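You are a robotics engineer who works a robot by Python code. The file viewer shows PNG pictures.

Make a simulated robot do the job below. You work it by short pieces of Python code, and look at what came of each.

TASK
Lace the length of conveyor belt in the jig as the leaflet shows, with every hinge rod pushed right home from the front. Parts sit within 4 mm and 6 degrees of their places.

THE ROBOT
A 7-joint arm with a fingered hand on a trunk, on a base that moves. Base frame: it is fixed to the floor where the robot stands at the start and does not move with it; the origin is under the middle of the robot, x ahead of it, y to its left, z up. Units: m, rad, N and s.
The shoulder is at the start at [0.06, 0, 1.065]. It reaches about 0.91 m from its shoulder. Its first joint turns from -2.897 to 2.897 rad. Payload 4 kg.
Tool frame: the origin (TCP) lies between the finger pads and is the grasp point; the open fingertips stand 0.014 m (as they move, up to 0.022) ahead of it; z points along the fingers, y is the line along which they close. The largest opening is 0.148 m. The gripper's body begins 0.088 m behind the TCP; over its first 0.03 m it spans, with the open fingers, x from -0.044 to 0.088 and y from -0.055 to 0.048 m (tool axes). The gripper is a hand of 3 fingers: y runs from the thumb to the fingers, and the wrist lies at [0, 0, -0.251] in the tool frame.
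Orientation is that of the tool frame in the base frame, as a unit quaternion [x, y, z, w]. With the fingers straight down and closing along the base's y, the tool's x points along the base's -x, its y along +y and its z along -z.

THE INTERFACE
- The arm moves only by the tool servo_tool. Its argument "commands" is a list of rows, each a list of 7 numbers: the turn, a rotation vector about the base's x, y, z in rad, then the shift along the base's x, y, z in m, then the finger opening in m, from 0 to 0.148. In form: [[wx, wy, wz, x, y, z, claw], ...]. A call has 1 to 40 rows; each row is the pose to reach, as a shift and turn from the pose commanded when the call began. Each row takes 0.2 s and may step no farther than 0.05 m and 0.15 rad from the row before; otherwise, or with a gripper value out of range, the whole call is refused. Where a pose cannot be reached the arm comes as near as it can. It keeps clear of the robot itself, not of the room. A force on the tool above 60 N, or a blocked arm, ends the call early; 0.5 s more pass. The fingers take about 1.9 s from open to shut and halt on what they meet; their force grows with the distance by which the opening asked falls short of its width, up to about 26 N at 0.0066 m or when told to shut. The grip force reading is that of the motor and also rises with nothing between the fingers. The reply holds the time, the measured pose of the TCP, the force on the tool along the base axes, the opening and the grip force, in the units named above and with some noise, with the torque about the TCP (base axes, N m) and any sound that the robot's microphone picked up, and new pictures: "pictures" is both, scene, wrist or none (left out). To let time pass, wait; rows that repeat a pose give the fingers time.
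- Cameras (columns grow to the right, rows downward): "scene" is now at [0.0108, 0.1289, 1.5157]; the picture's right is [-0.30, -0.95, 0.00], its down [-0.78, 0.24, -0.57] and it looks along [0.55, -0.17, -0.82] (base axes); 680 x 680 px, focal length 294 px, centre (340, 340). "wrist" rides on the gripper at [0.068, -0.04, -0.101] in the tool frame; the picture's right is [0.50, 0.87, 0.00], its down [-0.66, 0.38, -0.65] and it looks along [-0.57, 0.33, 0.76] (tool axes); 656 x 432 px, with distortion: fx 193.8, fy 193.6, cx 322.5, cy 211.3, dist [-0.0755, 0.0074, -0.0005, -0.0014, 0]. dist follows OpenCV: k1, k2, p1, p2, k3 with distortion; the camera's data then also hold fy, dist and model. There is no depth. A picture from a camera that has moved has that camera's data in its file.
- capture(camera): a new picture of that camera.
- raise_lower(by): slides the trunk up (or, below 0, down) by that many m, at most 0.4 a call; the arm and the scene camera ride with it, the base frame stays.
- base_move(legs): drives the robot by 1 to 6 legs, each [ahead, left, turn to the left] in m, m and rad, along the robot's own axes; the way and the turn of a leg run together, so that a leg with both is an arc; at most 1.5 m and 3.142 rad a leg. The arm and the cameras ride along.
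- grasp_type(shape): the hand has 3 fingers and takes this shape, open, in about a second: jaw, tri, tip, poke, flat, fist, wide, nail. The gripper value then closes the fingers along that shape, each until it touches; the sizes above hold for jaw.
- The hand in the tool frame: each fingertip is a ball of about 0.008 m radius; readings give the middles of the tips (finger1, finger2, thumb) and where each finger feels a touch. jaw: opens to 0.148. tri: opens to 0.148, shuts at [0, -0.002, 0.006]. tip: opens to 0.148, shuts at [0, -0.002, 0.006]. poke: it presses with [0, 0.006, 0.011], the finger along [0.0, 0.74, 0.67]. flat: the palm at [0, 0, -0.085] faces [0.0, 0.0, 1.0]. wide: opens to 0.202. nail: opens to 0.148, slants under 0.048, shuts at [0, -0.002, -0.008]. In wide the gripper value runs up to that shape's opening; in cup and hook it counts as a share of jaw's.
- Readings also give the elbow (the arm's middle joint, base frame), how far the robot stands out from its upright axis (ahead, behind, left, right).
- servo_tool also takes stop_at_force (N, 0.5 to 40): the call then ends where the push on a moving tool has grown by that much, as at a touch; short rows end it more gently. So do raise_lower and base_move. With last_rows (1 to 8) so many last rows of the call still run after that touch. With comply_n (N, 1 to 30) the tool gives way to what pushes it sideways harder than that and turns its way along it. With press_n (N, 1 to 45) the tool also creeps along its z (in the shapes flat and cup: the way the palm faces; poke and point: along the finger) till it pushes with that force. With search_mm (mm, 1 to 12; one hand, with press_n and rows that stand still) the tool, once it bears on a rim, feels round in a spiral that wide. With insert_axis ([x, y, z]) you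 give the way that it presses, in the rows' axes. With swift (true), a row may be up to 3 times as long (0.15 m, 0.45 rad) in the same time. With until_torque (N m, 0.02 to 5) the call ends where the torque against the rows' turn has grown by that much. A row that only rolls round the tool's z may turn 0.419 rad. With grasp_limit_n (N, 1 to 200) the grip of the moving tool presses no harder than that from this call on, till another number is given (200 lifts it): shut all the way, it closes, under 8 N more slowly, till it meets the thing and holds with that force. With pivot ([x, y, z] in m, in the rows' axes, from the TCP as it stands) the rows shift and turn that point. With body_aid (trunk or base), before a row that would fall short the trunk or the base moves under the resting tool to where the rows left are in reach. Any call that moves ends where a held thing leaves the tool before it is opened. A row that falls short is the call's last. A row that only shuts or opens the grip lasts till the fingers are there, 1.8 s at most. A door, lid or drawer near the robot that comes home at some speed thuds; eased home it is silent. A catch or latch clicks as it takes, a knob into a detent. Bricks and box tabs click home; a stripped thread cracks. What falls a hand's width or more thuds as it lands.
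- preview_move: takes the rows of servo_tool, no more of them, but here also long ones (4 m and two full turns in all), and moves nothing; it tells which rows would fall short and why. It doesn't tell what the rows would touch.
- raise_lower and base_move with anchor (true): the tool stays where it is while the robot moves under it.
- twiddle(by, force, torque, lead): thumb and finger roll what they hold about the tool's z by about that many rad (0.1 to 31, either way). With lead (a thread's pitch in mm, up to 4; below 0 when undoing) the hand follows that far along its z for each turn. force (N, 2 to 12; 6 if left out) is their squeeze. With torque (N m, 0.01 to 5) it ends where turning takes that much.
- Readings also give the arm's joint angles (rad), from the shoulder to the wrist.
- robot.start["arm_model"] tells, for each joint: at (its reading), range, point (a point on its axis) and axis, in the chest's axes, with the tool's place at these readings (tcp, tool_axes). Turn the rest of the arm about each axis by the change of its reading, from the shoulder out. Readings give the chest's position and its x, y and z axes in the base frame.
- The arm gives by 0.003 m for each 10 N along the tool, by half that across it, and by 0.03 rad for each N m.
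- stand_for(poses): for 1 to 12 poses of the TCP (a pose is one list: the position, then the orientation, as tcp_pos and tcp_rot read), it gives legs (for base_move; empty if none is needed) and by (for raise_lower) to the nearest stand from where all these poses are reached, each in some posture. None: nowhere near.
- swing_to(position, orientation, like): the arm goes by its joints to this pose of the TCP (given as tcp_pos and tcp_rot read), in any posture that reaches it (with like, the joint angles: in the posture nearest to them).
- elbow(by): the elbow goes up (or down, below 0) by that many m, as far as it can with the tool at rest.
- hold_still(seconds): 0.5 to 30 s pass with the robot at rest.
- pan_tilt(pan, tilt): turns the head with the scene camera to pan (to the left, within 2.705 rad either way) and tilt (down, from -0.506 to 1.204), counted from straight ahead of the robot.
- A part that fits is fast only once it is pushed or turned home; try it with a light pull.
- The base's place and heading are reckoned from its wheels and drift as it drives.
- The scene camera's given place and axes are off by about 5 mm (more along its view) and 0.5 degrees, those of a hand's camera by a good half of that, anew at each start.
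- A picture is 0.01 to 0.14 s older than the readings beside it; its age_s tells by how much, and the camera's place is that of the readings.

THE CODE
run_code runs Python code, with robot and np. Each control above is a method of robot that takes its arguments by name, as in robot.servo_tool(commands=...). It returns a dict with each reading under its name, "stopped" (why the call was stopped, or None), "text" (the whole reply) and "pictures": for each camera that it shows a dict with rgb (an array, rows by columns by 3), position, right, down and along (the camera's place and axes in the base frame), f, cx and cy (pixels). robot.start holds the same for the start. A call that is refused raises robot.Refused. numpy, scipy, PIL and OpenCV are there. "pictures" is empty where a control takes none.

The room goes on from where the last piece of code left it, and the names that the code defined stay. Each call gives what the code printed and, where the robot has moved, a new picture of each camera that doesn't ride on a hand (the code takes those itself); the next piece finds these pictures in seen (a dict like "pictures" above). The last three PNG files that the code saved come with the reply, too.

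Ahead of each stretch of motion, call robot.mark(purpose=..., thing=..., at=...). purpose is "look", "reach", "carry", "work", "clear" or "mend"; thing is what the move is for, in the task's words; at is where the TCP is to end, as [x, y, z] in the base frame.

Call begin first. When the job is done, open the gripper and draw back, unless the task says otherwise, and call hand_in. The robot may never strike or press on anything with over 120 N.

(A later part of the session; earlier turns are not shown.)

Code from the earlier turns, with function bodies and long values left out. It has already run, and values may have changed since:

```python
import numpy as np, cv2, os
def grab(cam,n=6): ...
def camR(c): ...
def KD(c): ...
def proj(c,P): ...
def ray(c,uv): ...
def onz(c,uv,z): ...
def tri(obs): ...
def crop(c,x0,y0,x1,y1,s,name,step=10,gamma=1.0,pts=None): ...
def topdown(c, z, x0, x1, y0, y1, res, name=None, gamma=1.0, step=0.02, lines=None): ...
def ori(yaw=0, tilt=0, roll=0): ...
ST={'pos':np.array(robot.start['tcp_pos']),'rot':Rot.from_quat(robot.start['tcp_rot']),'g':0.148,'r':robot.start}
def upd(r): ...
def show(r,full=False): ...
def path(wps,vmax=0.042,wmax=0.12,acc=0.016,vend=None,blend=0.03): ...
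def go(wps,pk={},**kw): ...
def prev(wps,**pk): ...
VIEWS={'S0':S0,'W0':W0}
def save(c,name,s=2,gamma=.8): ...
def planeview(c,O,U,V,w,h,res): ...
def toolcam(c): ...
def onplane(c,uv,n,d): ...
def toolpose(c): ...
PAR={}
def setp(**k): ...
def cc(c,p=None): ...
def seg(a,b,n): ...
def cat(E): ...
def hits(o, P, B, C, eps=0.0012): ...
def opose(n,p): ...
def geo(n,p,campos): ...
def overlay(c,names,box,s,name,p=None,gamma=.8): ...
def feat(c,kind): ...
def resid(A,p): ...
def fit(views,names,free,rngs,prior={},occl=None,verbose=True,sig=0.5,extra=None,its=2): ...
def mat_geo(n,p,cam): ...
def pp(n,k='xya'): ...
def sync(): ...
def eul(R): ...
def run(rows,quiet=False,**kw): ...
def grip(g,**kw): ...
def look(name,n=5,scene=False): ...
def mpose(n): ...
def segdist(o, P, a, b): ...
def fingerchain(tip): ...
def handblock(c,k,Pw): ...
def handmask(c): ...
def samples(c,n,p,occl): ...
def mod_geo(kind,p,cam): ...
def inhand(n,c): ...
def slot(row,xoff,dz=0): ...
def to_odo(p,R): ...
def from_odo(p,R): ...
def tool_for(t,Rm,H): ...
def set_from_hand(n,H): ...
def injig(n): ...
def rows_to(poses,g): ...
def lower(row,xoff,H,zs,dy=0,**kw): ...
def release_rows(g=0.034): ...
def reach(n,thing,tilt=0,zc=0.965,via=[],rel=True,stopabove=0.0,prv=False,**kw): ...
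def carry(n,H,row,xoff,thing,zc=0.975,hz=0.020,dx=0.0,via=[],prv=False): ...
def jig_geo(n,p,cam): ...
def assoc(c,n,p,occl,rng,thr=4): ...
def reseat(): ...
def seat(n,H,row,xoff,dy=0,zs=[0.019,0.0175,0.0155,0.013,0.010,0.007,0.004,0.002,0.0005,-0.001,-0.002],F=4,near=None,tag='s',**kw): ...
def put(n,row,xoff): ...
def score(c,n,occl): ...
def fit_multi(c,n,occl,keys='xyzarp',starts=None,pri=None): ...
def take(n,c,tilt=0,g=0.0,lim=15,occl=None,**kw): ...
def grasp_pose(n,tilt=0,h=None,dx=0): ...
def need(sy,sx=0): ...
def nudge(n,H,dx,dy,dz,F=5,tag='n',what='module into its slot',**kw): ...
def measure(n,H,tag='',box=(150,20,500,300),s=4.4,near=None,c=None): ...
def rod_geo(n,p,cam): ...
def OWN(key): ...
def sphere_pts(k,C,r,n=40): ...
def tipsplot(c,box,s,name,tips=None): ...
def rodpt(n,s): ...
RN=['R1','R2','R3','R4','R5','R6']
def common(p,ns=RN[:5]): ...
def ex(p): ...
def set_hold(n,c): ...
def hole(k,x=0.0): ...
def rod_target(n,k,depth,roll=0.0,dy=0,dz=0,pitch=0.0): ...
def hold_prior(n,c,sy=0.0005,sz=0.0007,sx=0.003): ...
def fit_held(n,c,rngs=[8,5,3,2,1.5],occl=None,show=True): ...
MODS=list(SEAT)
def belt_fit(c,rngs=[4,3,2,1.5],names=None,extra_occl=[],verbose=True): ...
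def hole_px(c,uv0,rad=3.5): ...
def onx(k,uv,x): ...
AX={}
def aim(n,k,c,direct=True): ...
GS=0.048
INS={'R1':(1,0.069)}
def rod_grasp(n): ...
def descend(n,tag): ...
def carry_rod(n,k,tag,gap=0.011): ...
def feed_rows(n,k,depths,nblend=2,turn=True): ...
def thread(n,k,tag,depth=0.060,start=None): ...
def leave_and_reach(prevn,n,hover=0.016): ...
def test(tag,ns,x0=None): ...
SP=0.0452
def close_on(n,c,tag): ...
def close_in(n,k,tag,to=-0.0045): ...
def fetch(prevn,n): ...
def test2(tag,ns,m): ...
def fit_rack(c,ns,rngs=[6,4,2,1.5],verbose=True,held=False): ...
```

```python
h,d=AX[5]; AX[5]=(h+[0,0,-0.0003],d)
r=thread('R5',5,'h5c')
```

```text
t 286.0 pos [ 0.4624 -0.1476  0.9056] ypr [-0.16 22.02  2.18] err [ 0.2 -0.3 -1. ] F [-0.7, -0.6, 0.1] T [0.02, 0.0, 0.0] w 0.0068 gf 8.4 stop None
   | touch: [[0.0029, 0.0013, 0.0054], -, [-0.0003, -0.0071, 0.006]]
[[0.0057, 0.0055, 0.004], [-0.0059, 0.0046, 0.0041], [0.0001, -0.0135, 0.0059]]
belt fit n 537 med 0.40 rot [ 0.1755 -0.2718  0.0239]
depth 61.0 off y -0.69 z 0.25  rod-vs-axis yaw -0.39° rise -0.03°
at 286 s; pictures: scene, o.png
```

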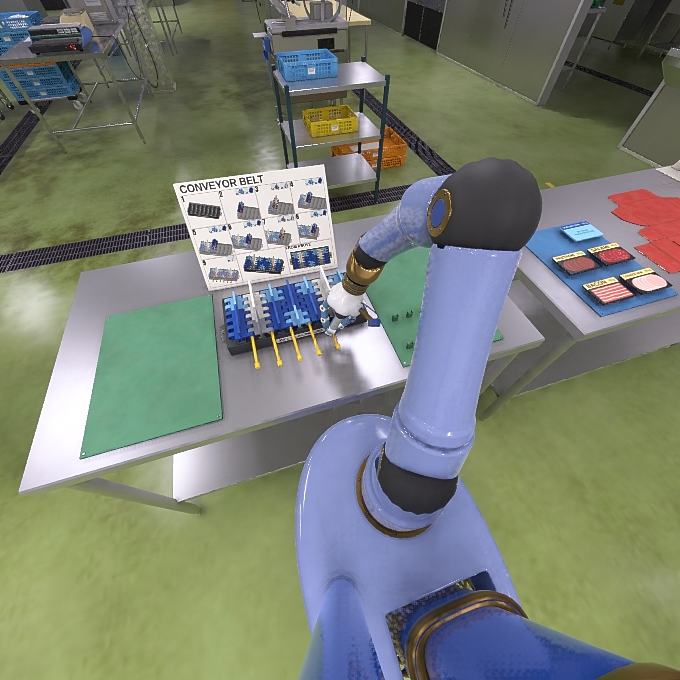

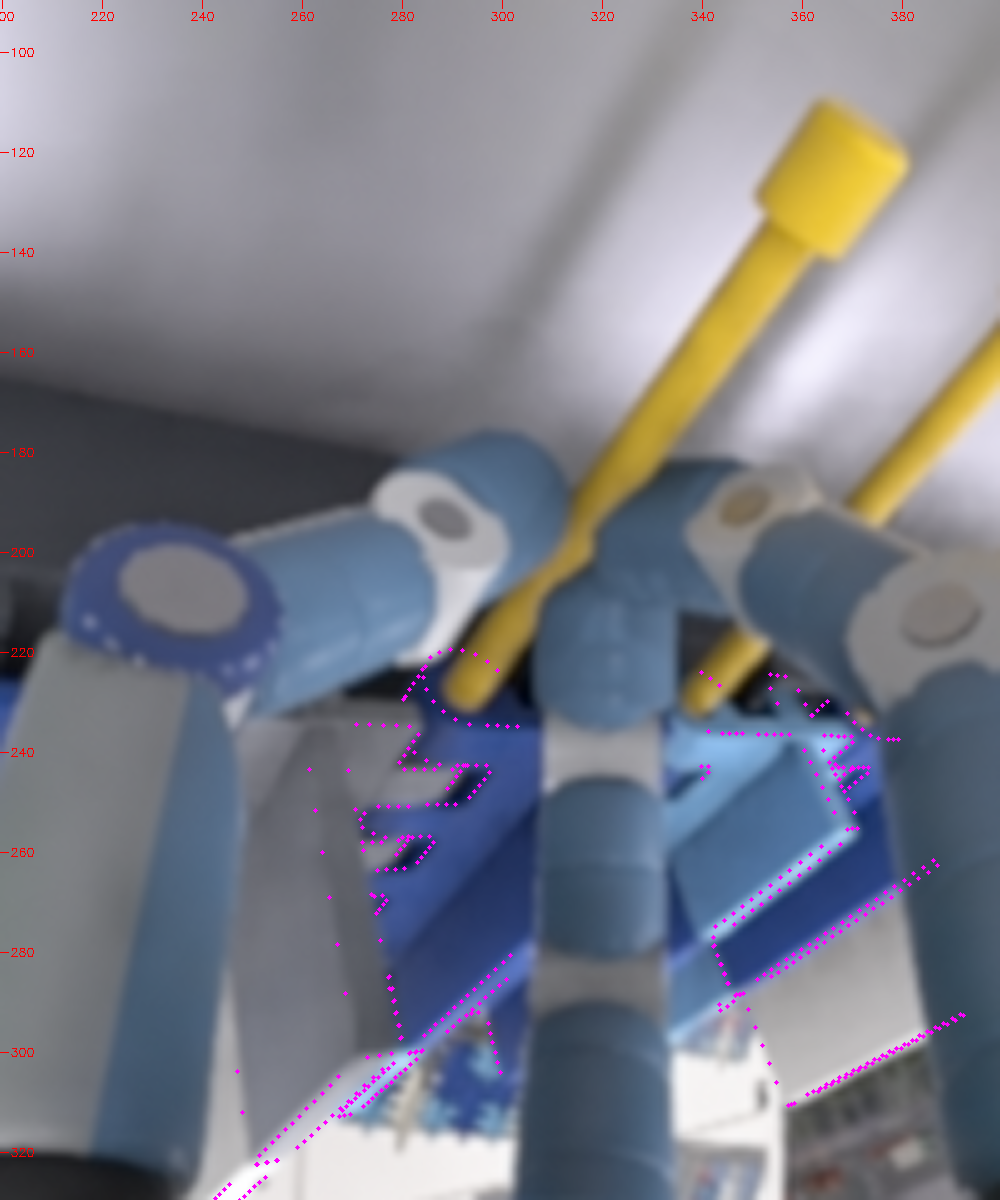

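```python
GZ=0.0088
c=fetch('R5','R6')
```

```text
t 287.1 pos [ 0.4623 -0.1476  0.9057] ypr [-0.2  22.03  2.26] err [ 0.1 -0.3 -0.9] F [-0.3, 0.1, -0.4] T [0.01, 0.01, -0.01] w 0.0228 gf 0.0 stop None
   | mean force: [0.01, 0.23, -0.43]
t 290.2 pos [ 0.4029 -0.5641  0.9013] ypr [-0.17 -0.09 -0.51] err [-2.  -0.9 -0. ] F [-0.9, -0.4, -0.3] T [-0.02, -0.02, 0.04] w 0.03 gf 0.0 stop None
n 122 of 122 median |r| 0.08
R6x 359.15(0.30)  R6y -563.87(0.41)  R6z 19.67(1.19)  R6a -0.04°(0.15)
z 19.67 grasp point in tool [-2.527   0.0171 26.659 ] dir [-1.      0.0001 -0.0089]
t 291.6 pos [ 0.4067 -0.5616  0.8824] ypr [-0.11 -0.33  0.16] err [-0.6 -1.3 -1.1] F [-0.5, -0.1, -0.3] T [-0.01, -0.01, 0.0] w 0.026 gf 0.0 stop None
z 19.88 grasp point in tool [ 1.6372 -3.141   7.5006] dir [-1.      0.0015  0.0028]
t 292.9 pos [ 0.4077 -0.5617  0.8845] ypr [-0.09 -0.38  0.23] err [ 0.4 -1.2 -0. ] F [0.0, 0.9, 0.6] T [-0.04, 0.01, 0.0] w 0.0086 gf 6.3 stop None
   | touch: [[0.0068, -0.0023, 0.007], -, [-0.0002, -0.0082, 0.0052]]
[[0.0074, 0.0051, 0.0065], [-0.0113, 0.0055, 0.006], [-0.0003, -0.0143, 0.0058]]
t 293.6 pos [ 0.4077 -0.5618  0.8844] ypr [-0.09 -0.38  0.23] err [ 0.4 -1.3 -0.1] F [0.2, -0.3, -1.0] T [-0.01, -0.01, -0.02] w 0.007 gf 8.1 stop None
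   | mean force: [-0.03, 0.08, -0.09]
   | touch: [[0.0033, 0.0024, 0.0051], [-0.0055, 0.0016, 0.0048], [-0.0001, -0.007, 0.0068]]
[[0.0056, 0.0057, 0.0046], [-0.0067, 0.0056, 0.0051], [0.0006, -0.0125, 0.0053]]
z 20.29 grasp point in tool [ 1.1162 -2.1502  9.1295] dir [-1.     -0.0021  0.004 ]
held at s 49.1 G [ 0.     -2.1525  9.134 ] dir [-1.     -0.0021  0.004 ]
n 106 of 106 median |r| 0.14
R6x 360.51(0.25)  R6y -563.81(0.35)  R6z 20.55(0.95)  R6a -0.06°(0.24)  R6p 0.10°(0.61)
G now [ 0.0086 -2.2034  8.9675] dir [-1.     -0.0016  0.0057] tip [-101.4556   -2.362     9.5495]
at 294 s; pictures: scene, o.png
```

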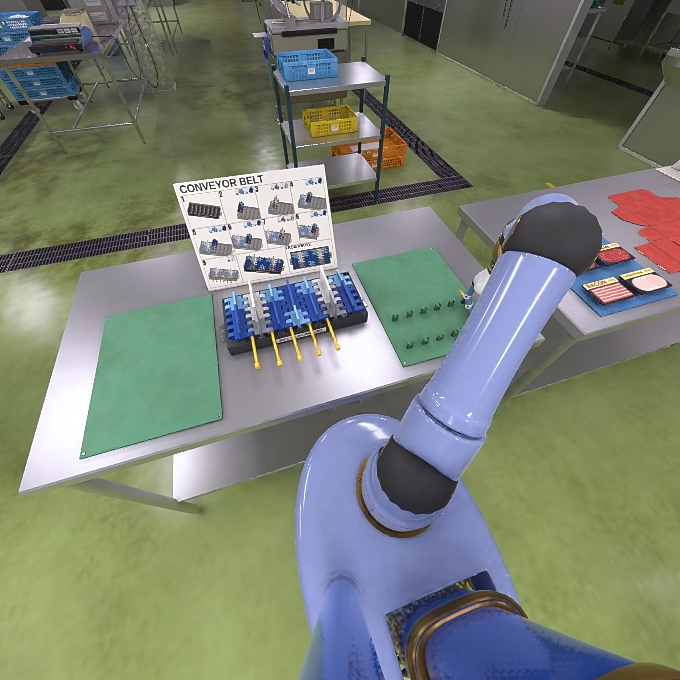

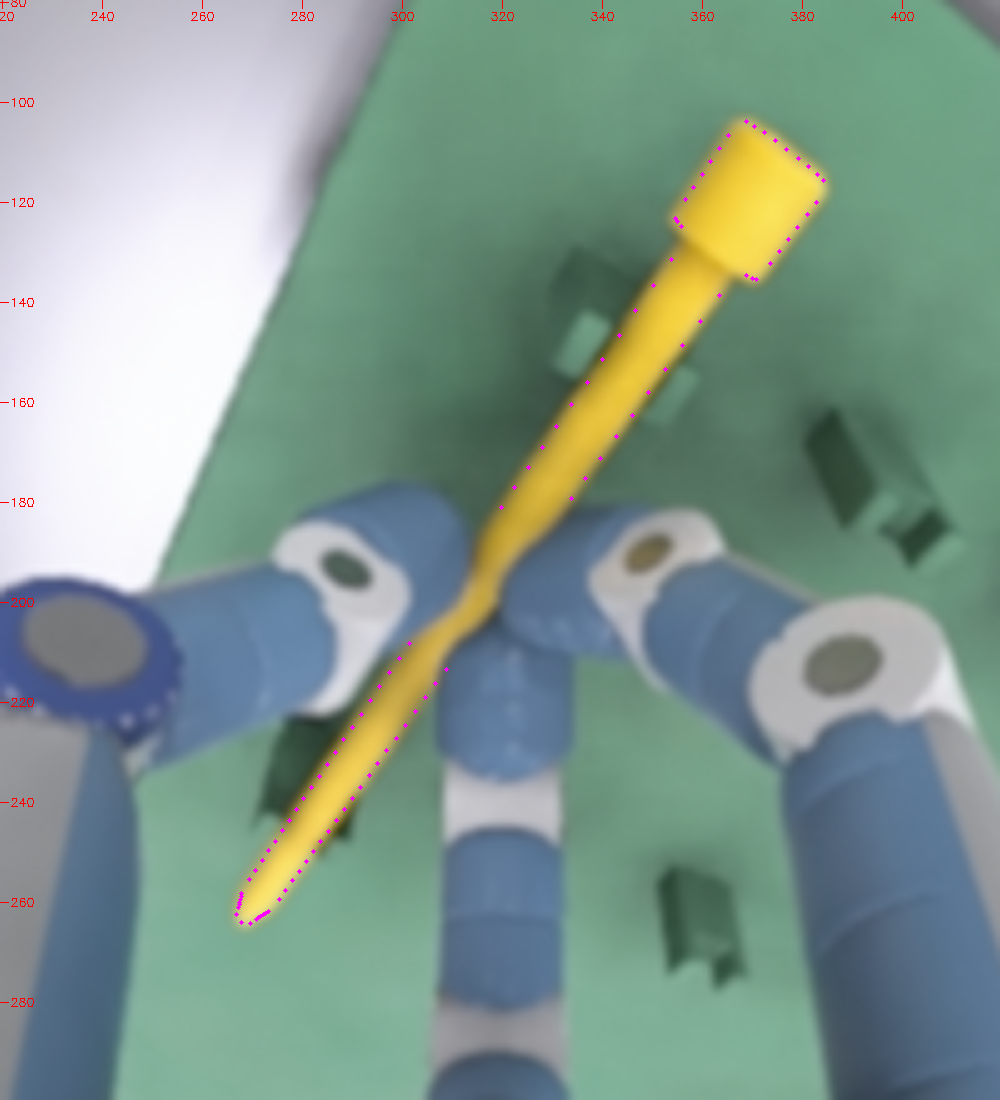

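```python
c=carry_rod('R6',6,'h6a')
```

```text
14 every row is in reach
t 296.8 pos [ 0.3942 -0.1995  0.9059] ypr [-0.06 22.07  0.41] err [ 1.5 -1.2 -0.1] F [0.3, -0.3, -0.7] T [0.02, 0.03, 0.02] w 0.0074 gf 7.8 stop None
   | touch: [[0.0033, 0.0023, 0.0051], [-0.0037, 0.0021, 0.0049], [-0.0003, -0.0069, 0.0059]]
[[0.0056, 0.0057, 0.0046], [-0.007, 0.0059, 0.0042], [0.0006, -0.0125, 0.0053]]
n 105 of 105 median |r| 0.17
R6x 346.70(0.24)  R6y -197.54(0.67)  R6z 42.37(0.76)  R6a -0.24°(0.45)  R6p 0.68°(0.51)
G now [-0.3647 -1.9236  9.0699] dir [-0.9998 -0.0092  0.0162] tip [-101.813    -2.8591   10.7143]
belt fit n 465 med 0.44 rot [ 0.1014 -0.3079  0.0387]
hole px [266.0226 268.5352] [265.9518 269.0801] corr [ 0.     -0.1781  0.6009]
depth -10.1 off y -0.57 z -2.63  rod-vs-axis yaw -0.38° rise -0.98°
at 297 s; pictures: scene, o.png, w.png
```

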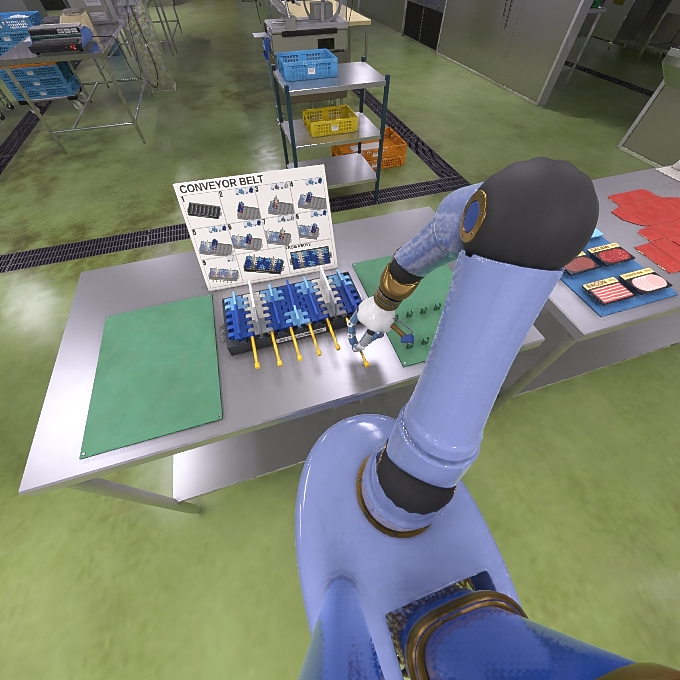

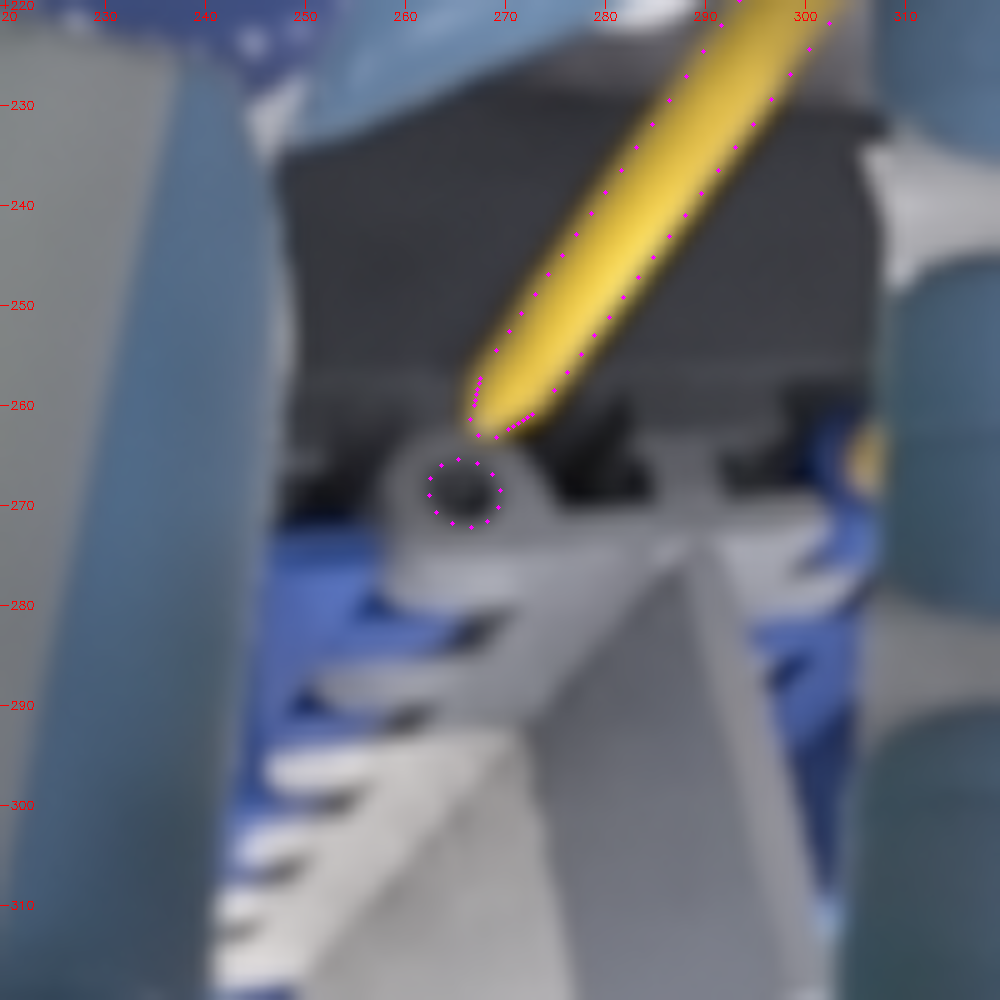

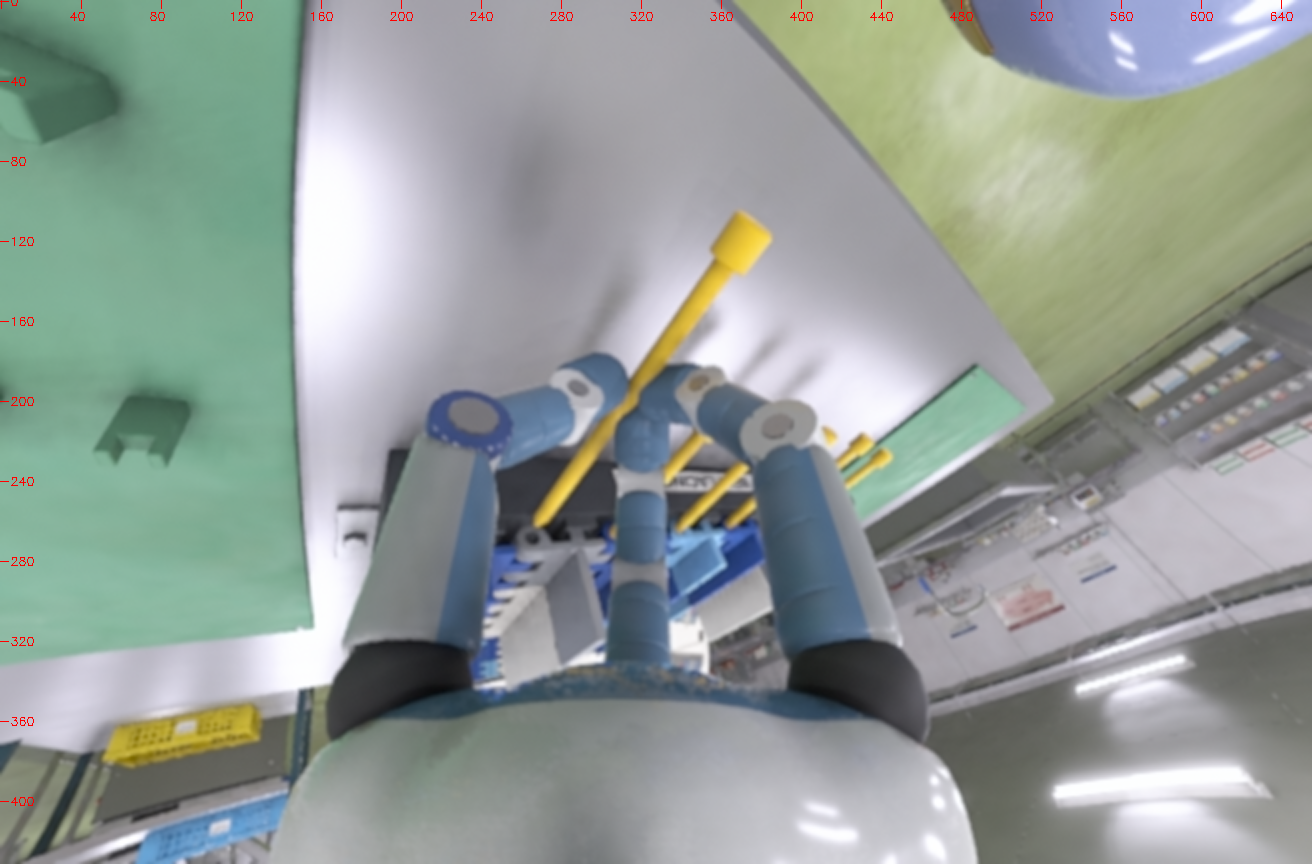

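```python
h,d=AX[6]; AX[6]=(h+[0,0,-0.0006],d)
c=close_in('R6',6,'h6b',to=-0.005)
h,d=AX[6]; tip=rodpt('R6',PAR['ql']); off=tip-h-((tip-h)@d)*d
if np.linalg.norm(off)<0.0016: r=thread('R6',6,'h6c',depth=0.059)
```

```text
t 297.8 pos [ 0.3972 -0.1999  0.9049] ypr [ 1.   22.23  1.61] err [-0.5 -1.4 -1.5] F [0.3, -0.1, 0.0] T [0.03, 0.02, 0.0] w 0.0074 gf 8.0 stop None
   | touch: [[0.0035, 0.0021, 0.0053], [-0.004, 0.0027, 0.0049], [0.0003, -0.0072, 0.0061]]
n 105 of 105 median |r| 0.18
R6x 349.85(0.25)  R6y -198.40(0.67)  R6z 40.45(0.76)  R6a 0.43°(0.45)  R6p -0.34°(0.50)
G now [-0.3697 -1.927   9.089 ] dir [-0.9998 -0.0089  0.018 ] tip [-101.8152   -2.8332   10.9118]
belt fit n 441 med 0.46 rot [ 0.2145 -0.2346  0.0273]
depth -6.9 off y -0.39 z -0.13  rod-vs-axis yaw 0.30° rise 0.11°
t 301.3 pos [ 0.4635 -0.199   0.9053] ypr [ 0.68 22.23  1.62] err [-0.1 -1.4 -1.4] F [0.6, 0.4, 1.0] T [-0.01, 0.01, 0.03] w 0.0074 gf 7.9 stop None
   | touch: [[0.0033, 0.0025, 0.0038], [-0.004, 0.0017, 0.0039], [-0.0006, -0.0069, 0.0052]]
[[0.0056, 0.0057, 0.0046], [-0.007, 0.0059, 0.0042], [0.0006, -0.0125, 0.0053]]
belt fit n 477 med 0.36 rot [-0.0058 -0.2046  0.0189]
depth 58.3 off y 1.21 z -0.27  rod-vs-axis yaw -0.01° rise 0.15°
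at 301 s; pictures: scene, o.png
```

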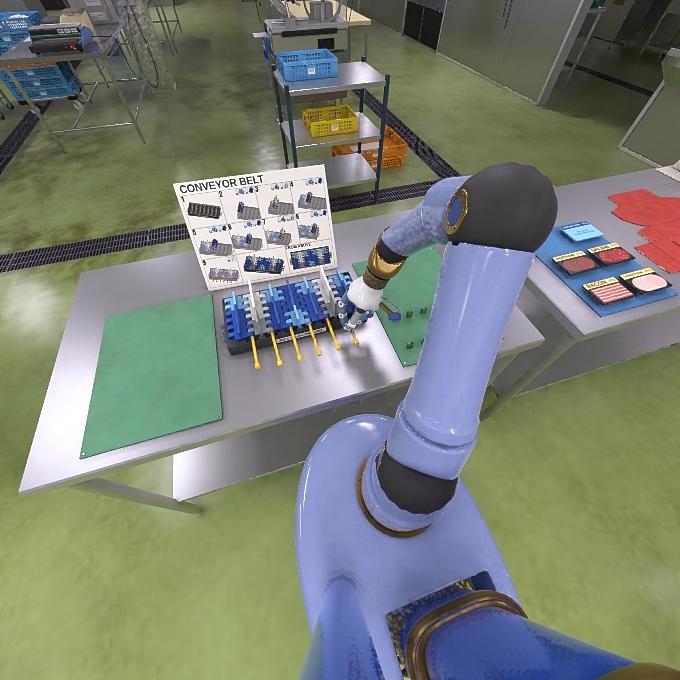

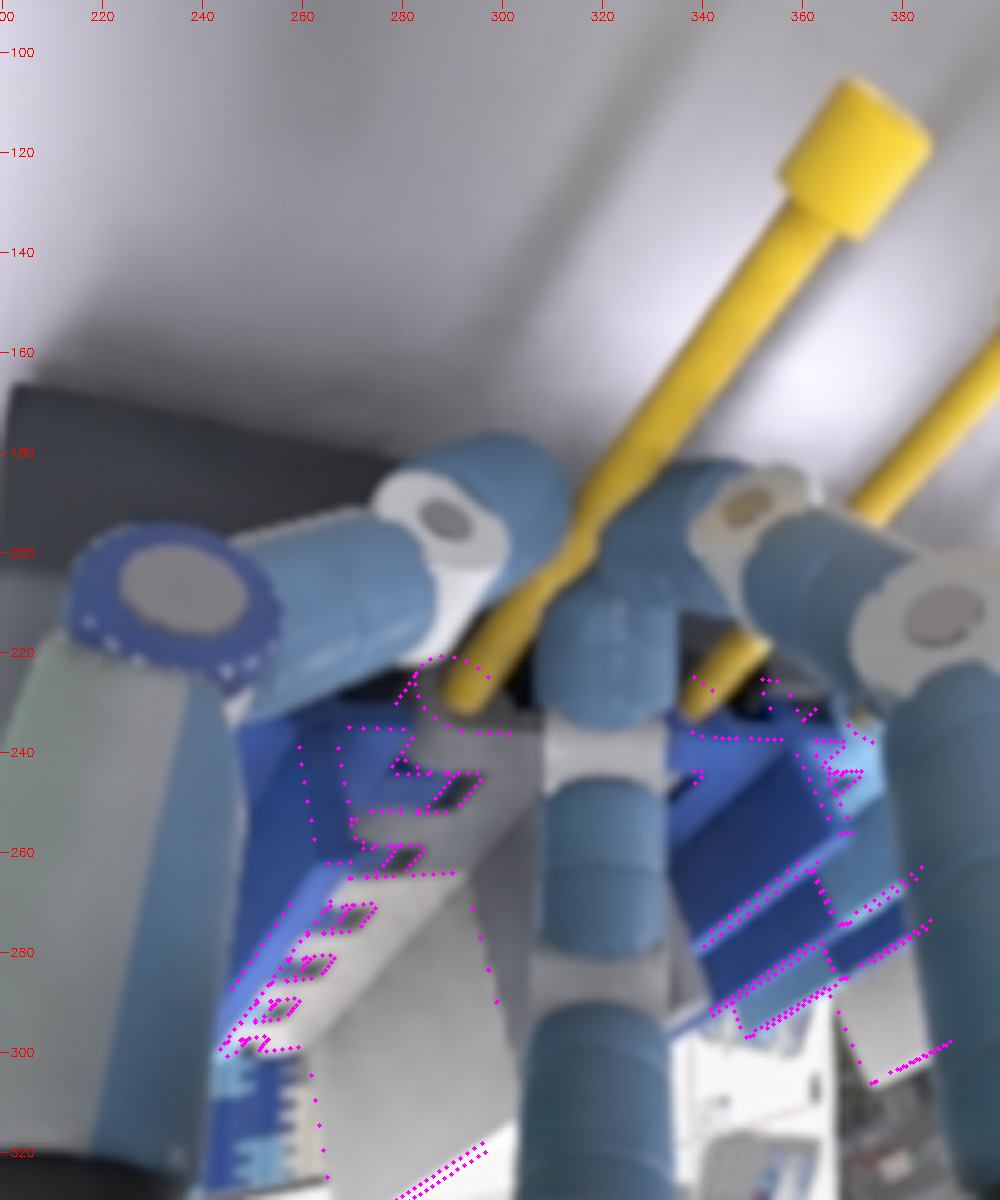

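```python
DEL=np.array([-0.005,0.0013,0.0023]); B2=np.array([-0.0052,0.0028,0.0045]); RB=0.008
def true_pt(P): return P-ori(0,0).apply(DEL)
def push_pose(k,xface,R,dz=0.0,dy=0.0):
    # xface: place of the head's rear face along the hinge, from the modules' front face
    P=true_pt(hole(k,xface-RB)[0])+[0,dy,dz]
    return to_odo(P-R.apply(B2),R)
print(INS)
for tilt in (35,30,25):
    R=ori(0,tilt); out=[]
    p0=ST['pos'].copy(); up=-ST['rot'].apply([0,0,1])
    wps=[(p0+0.024*up+[-0.008,0,0],None,0.022)]
    ps,Rs=push_pose(6,-0.116,R,-0.002); wps+=[(ps+[0.0,0,0.032],Rs,0.0),(ps,Rs,0.0)]
    for k in (6,5,4):
        wps+=[(*push_pose(k,-0.0115,R),0.0),(*push_pose(k,-0.116,R),0.0),(*push_pose(k-1,-0.116,R),0.0)]
    rows=[[*(w[1] if w[1] is not None else ST['rot']).__mul__(ST['rot'].inv()).as_rotvec(),*(w[0]-ST['pos']),w[2]] for w in wps]
    print(tilt,ps,robot.preview_move(commands=rows)['text'])
```

```text
{'R1': (1, 0.069), 'R2': (2, np.float64(0.05874914218999375)), 'R3': (3, np.float64(0.05950949597444671)), 'R4': (4, np.float64(0.05945592453282647)), 'R5': (5, np.float64(0.060982439323308116)), 'R6': (6, np.float64(0.05830667415886441))}
35 [ 0.3698 -0.2024  0.8978] would fall short: row 2, 3, 4, 5, 6, 7, 8, 9, 10, 11, 12 (row 2: joint 4 at its end (1 is at the shoulder); short by 0.027 m and 0.209 rad; the last pose is in reach with the trunk moved by -0.15 m; with body_aid the robot looks for a place from which the rows are in reach)
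fingertips at the last pose, as now bent (base frame): [[0.367, -0.044, 0.894], [0.377, -0.044, 0.902], [0.373, -0.062, 0.896]]
30 [ 0.3699 -0.2024  0.8984] would fall short: row 2, 3, 4, 5, 6, 7, 8, 9, 10, 11, 12 (row 2: joint 4 at its end (1 is at the shoulder); short by 0.021 m and 0.14 rad; the last pose is in reach with the trunk moved by -0.1 m; with body_aid the robot looks for a place from which the rows are in reach)
fingertips at the last pose, as now bent (base frame): [[0.367, -0.044, 0.895], [0.377, -0.044, 0.902], [0.372, -0.062, 0.897]]
25 [ 0.37   -0.2024  0.899 ] would fall short: row 2, 3, 4, 5, 6, 7, 8, 9, 11, 12 (row 2: joint 4 at its end (1 is at the shoulder); short by 0.014 m and 0.087 rad; the last pose is in reach with the trunk moved by -0.05 m; with body_aid the robot looks for a place from which the rows are in reach)
fingertips at the last pose, as now bent (base frame): [[0.366, -0.044, 0.895], [0.378, -0.044, 0.902], [0.372, -0.062, 0.897]]
at 301 s; pictures: scene
```

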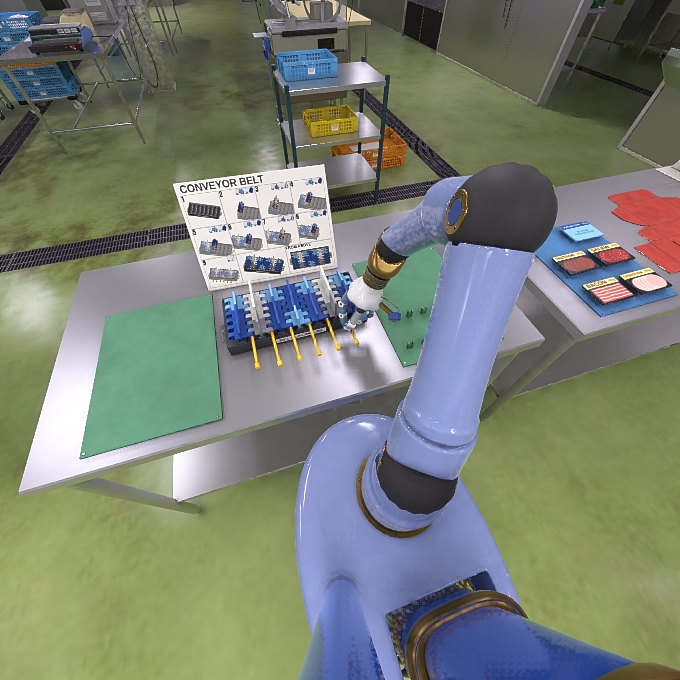

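```python
for tilt in (35,30):
    R=ori(0,tilt); poses=[]
    for k in (6,5,4,1):
        for x,dz in ((-0.120,0.0),(-0.0115,0)):
            p,Rr=push_pose(k,x,R,dz); poses.append([*map(float,p),*map(float,Rr.as_quat())])
    p,Rr=push_pose(6,-0.120,R,0.03); poses.append([*map(float,p),*map(float,Rr.as_quat())])
    print(tilt,robot.stand_for(poses=poses)['text'])
print(ST['r']['text'])
for j in robot.start['arm_model'].get('joints',[]) if isinstance(robot.start['arm_model'],dict) else []: print(j)
print(robot.start['arm_model'])
```

```text
35 legs: []
by: -0.2
30 legs: [[-0.075, 0.0, 0.0]]
by: 0.0
time_s: 301.3
tcp_pos: [0.463, -0.1987, 0.9054]
tcp_rot: [-0.003, 0.981, 0.193, 0.011]
contact_force: [0.6, 0.4, 1.0]
ft_torque: [-0.01, 0.01, 0.03]
gripper_width: 0.0074
grasp_force: 7.9
shape: jaw
fingertips: [[0.0056, 0.0057, 0.0046], [-0.007, 0.0059, 0.0042], [0.0006, -0.0125, 0.0053]]
touch: [[0.0033, 0.0025, 0.0038], [-0.004, 0.0017, 0.0039], [-0.0006, -0.0069, 0.0052]]
joint angles: [0.649, 0.468, 0.403, 1.974, 0.271, 0.84, -2.047]
elbow: [0.2116, -0.2625, 1.3535]
joints allow a turn about the tool's z of: [5.76, -2.094]
trunk travel left (down, up): [-0.5, 0.09]
robot x, y, heading: [0.0009, -0.1643, 0.0]
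stands out: [0.513, 0.285, 0.319, 0.276]
chest position: [-0.0007, -0.1624, 1.0652]
chest axes: [[1.0, -0.0005, -0.0001], [0.0005, 1.0, 0.0], [0.0001, 0.0, 1.0]]
head pan, tilt: [-0.302, 0.958]
{'at': [1.26397, 0.13928, 0.17488, 1.41983, -0.02391, 1.58458, -2.66145], 'range': [[-2.86234, 2.86234], [-1.46608, 2.05949], [-2.56563, 2.56563], [0.03491, 2.56563], [-2.86234, 2.86234], [-2.00713, 2.00713], [-3.00197, 3.00197]], 'point': [[0.06, 0.0, -0.1617], [0.06, 0.0, 0.0002], [0.0642, -0.0133, 0.1002], [0.0909, -0.0765, 0.3286], [0.1377, -0.1683, 0.3665], [0.2392, -0.3633, 0.3695], [0.2392, -0.3633, 0.2995]], 'axis': [[0.0, 0.0, -1.0], [0.9533, 0.3021, 0.0], [0.0419, -0.1323, 0.9903], [0.8867, 0.4618, 0.0241], [0.4616, -0.887, 0.0139], [0.8871, 0.4616, 0.0002], [0.0002, 0.0, -1.0]], 'slides': [False, False, False, False, False, False, False], 'tcp': [0.2393, -0.3633, 0.1189], 'tool_axes': [[-1.0, 0.0004, -0.0002], [0.0004, 1.0, 0.0], [0.0002, 0.0, -1.0]]}
at 301 s; pictures: scene
```

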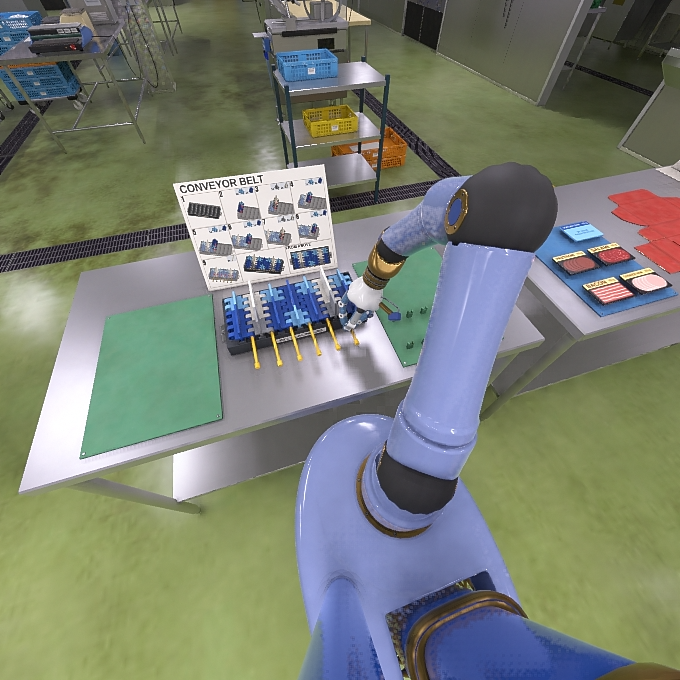

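```python
p0=ST['pos'].copy(); up=-ST['rot'].apply([0,0,1])
robot.mark(purpose='clear',thing='hinge rod 6',at=[float(v) for v in p0+0.03*up])
r=run([[0,0,0,0,0,0,0.022]])
r=go([(p0+0.03*up+[-0.004,0,0],None,0.022)],pk=dict(vmax=0.02,acc=0.008))
RP=ori(0,33)
ps,Rs=push_pose(6,-0.116,RP,-0.002)
robot.mark(purpose='reach',thing='head of hinge rod 6',at=[float(v) for v in ps])
r=robot.base_move(legs=[[-0.10,0.0,0.0]]); upd(r); sync(); ST['cmd']=(ST['pos'].copy(),ST['rot'])
print(r['text']); print(ST['pos'],eul(ST['rot']))
wps=[(ps+[-0.008,0,0.010],Rs,0.0),(ps,Rs,0.0)]
prev(wps)
c=look('p6z',5,scene=True); save(c,'w.png')
```

```text
t 302.8 pos [ 0.4636 -0.1994  0.9053] ypr [ 0.69 22.23  1.66] err [-0.  -1.7 -1.4] F [-1.0, 0.0, 0.5] T [0.0, 0.0, -0.01] w 0.0208 gf 0.0 stop None
   | mean force: [0.24, -0.02, -0.17]
t 304.1 pos [ 0.458  -0.2087  0.9333] ypr [ 0.63 22.23  1.58] err [-0.8 -0.  -1.1] F [0.0, -0.2, 0.4] T [0.04, 0.0, -0.03] w 0.0213 gf 0.1 stop None
time_s: 305.4
tcp_pos: [0.3593, -0.2104, 0.9334]
tcp_rot: [-0.002, 0.981, 0.193, 0.012]
contact_force: [-0.2, -0.1, -0.5]
ft_torque: [-0.01, 0.01, 0.02]
gripper_width: 0.0213
grasp_force: 0.0
shape: jaw
fingertips: [[0.0166, 0.0098, 0.0059], [-0.0159, 0.0097, 0.0058], [-0.0003, -0.0191, 0.0063]]
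joint angles: [0.682, 0.407, 0.405, 1.955, 0.276, 0.925, -2.056]
elbow: [0.095, -0.2574, 1.3605]
trunk travel left (down, up): [-0.5, 0.09]
robot x, y, heading: [-0.1014, -0.1644, -0.007]
stands out: [0.514, 0.332, 0.319, 0.274]
chest position: [-0.0995, -0.1633, 1.0651]
chest axes: [[1.0, -0.0019, 0.0004], [0.0019, 1.0, 0.0], [-0.0004, 0.0, 1.0]]
head pan, tilt: [-0.302, 0.958]
[ 0.3595 -0.2104  0.935 ] [ 0.5719 22.1482  1.5697]
9 rows; every row is in reach
fingertips at the last pose, as now bent (base frame): [[0.359, -0.193, 0.884], [0.386, -0.193, 0.901], [0.373, -0.222, 0.893]]
at 305 s; pictures: scene, w.png
```

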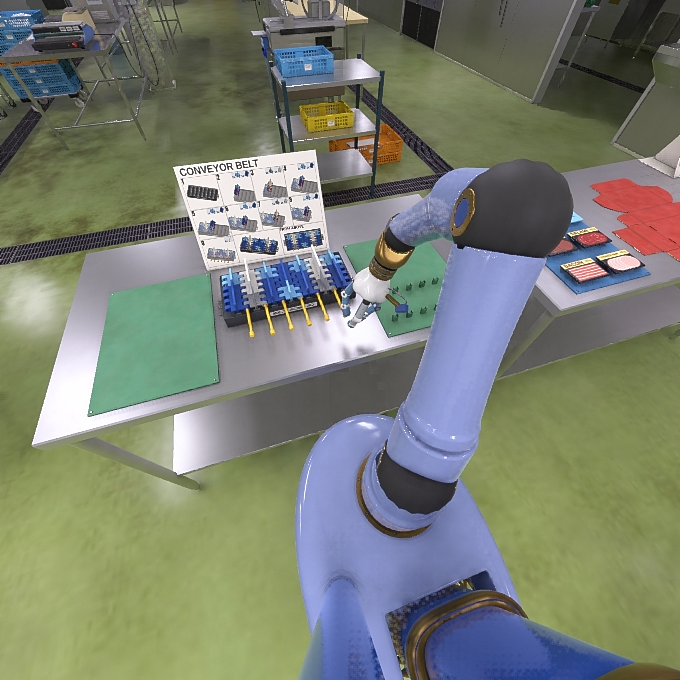

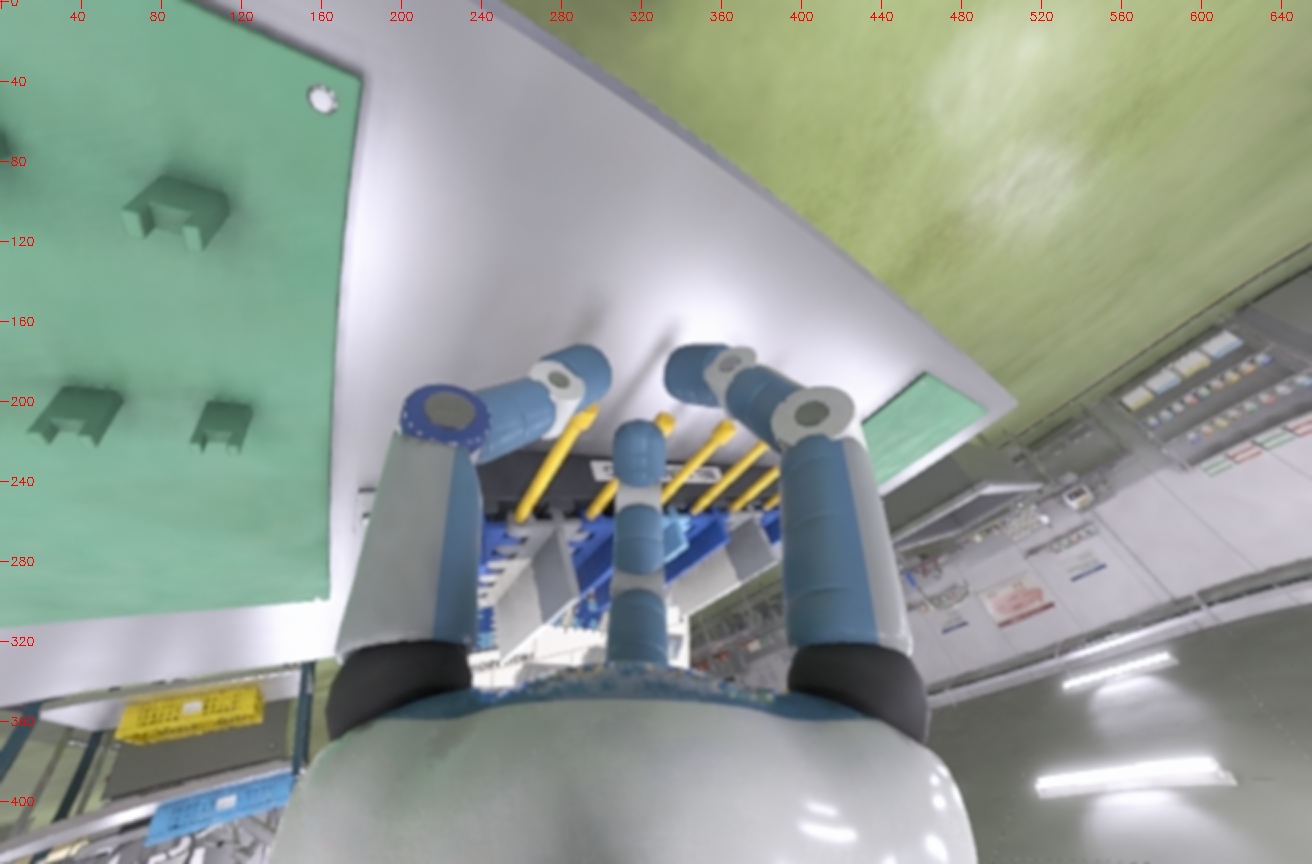

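```python
def rod_in(n,k,dep,droop=0.022,f=None):
    h=hole(k)[0] if f is None else f(hole(k)[0]); L=PAR['ql']-dep
    setp(**{n+'x':h[0]-L,n+'y':h[1],n+'z':h[2]-0.0007-droop*L-PAR['zm'],n+'a':0.0,n+'p':-droop,n+'r':0.0})
for n in RN: rod_in(n,*INS[n])
c=VIEWS['p6z']; f=belt_fit(c,rngs=[6,4,3,2,1.5],extra_occl=RN)
for k in (6,4): print(k,(f(hole(k)[0])-hole(k)[0])*1e3)
for tag in ['h6a','h6c','h5a','h4a']:
    f2=belt_fit(VIEWS[tag],verbose=False); print(tag,(f2(hole(6)[0])-hole(6)[0])*1e3)
def fit_inserted(c,ns,f,rngs=[4,3,2,1.5],reset=True):
    if reset:
        for n in ns: rod_in(n,*INS[n],f=f)
    def ex(p):
        r=[]
        for n in ns:
            h=f(hole(INS[n][0])[0]); t,R=opose(n,p); s=(h[0]-t[0])/R[0,0]; q=t+s*R[:,0]-h
            r+=[q[1]/0.0006,(q[2]+0.0005)/0.0006,p[n+'a']/0.012,(p[n+'p']+0.018)/0.010]
        return np.array(r)
    fit([c],ns,sum([pp(n,'xyzap') for n in ns],[]),rngs,extra=ex,occl=MODS+RN+['J'],verbose=False)
    for n in ns:
        h=f(hole(INS[n][0])[0]); print(n,'head face rel. hole',(rodpt(n,-PAR['qhl'])-h)*1e3,'pitch %.2f'%np.degrees(PAR[n+'p']))
fit_inserted(c,['R6','R5','R4'],f)
overlay(c,RN[3:],(230,170,400,290),7,'o.png')
```

```text
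belt fit n 667 med 0.43 rot [ 0.1401 -0.3108 -0.0308]
6 [ 0.5101 -1.0048  1.6602]
4 [ 0.564  -1.0051  1.9078]
h6a [0.5413 0.4459 1.1706]
h6c [ 1.6549 -0.3     0.0407]
h5a [ 0.8804 -0.2154  0.2701]
h4a [-1.1204  0.6895  0.135 ]
R6 head face rel. hole [-101.9589   -0.6782   -2.7274] pitch -1.24
R5 head face rel. hole [-99.2649  -0.4259  -2.6564] pitch -1.19
R4 head face rel. hole [-103.1648   -1.0326   -3.6382] pitch -1.52
at 305 s; pictures: o.png
```

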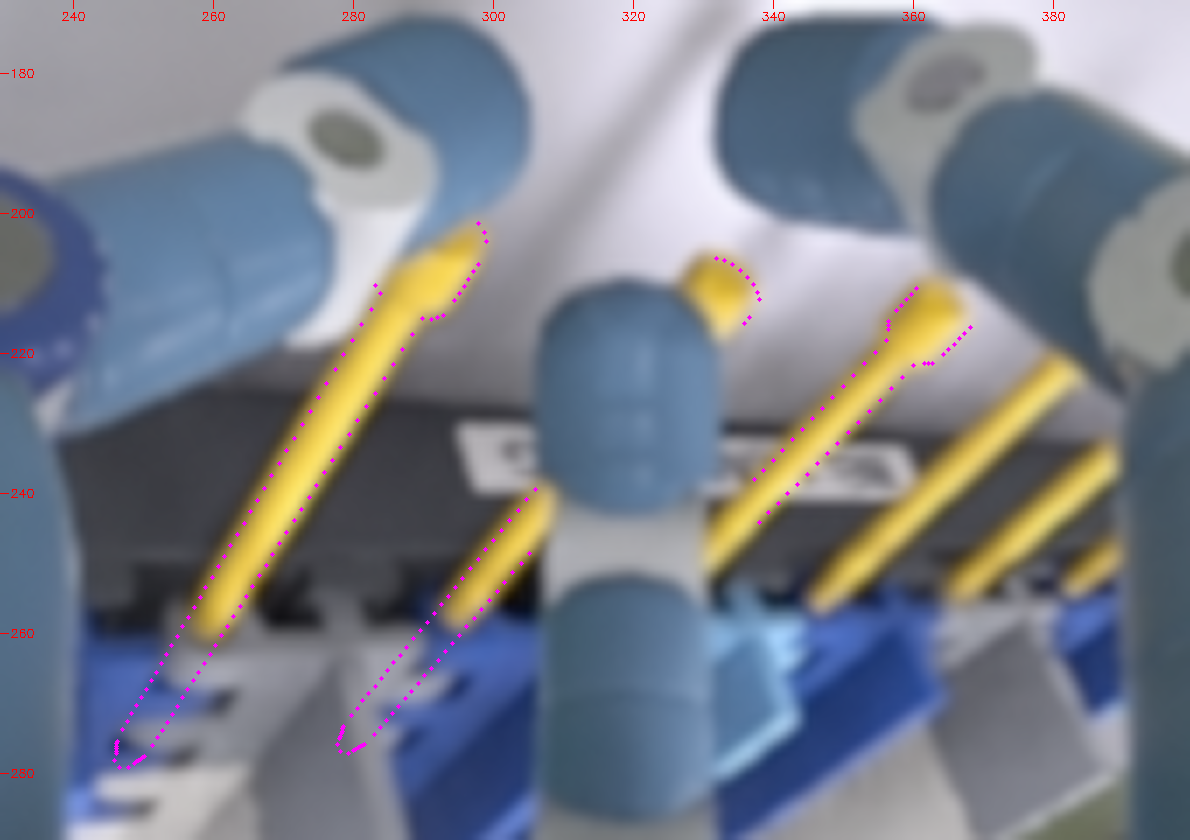

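```python
ps,Rs=push_pose(6,-0.114,RP,-0.0015,-0.001)
robot.mark(purpose='reach',thing='head of hinge rod 6',at=[float(v) for v in ps])
r=go([(ps+[-0.010,0,0.008],Rs,0.0),(ps,Rs,0.0)],pk=dict(vmax=0.04,acc=0.012))
print(r['fingertips'])
c=look('p6a',6,scene=True); save(c,'w.png')
f=belt_fit(c,rngs=[8,5,3,2,1.5],extra_occl=RN); print((f(hole(6)[0])-hole(6)[0])*1e3)
def ball_seen(c):
    p,R=from_odo(*toolpose(c)); return p+R.apply(c['tips'][1]+DEL)
print('ball rel. hole',(ball_seen(c)-f(hole(6)[0]))*1e3)
for n in RN: rod_in(n,*INS[n],f=f)
pts=list(sphere_pts(cc(c),ball_seen(c),0.008))
for n in RN[3:]:
    uv,_,vis=samples(c,n,PAR,[n]); pts+=list(uv[::2])
crop(c,220,140,420,290,6,'o.png',pts=pts,gamma=.8)
```

```text
t 307.9 pos [ 0.372  -0.2028  0.8985] ypr [-0.06 -0.02 33.04] err [ 0.2  0.5 -0.1] F [0.5, -0.1, 0.1] T [-0.01, 0.02, 0.01] w 0.0 gf 7.9 stop None
[[0.0064, 0.0038, 0.0069], [-0.0056, 0.0044, 0.0054], [0.0006, -0.006, 0.0056]]
belt fit n 439 med 0.48 rot [ 0.3963 -0.2018 -0.0321]
[-0.4663 -0.7708  2.9377]
ball rel. hole [-120.1045    1.6907   -1.9257]
at 308 s; pictures: scene, w.png, o.png
```

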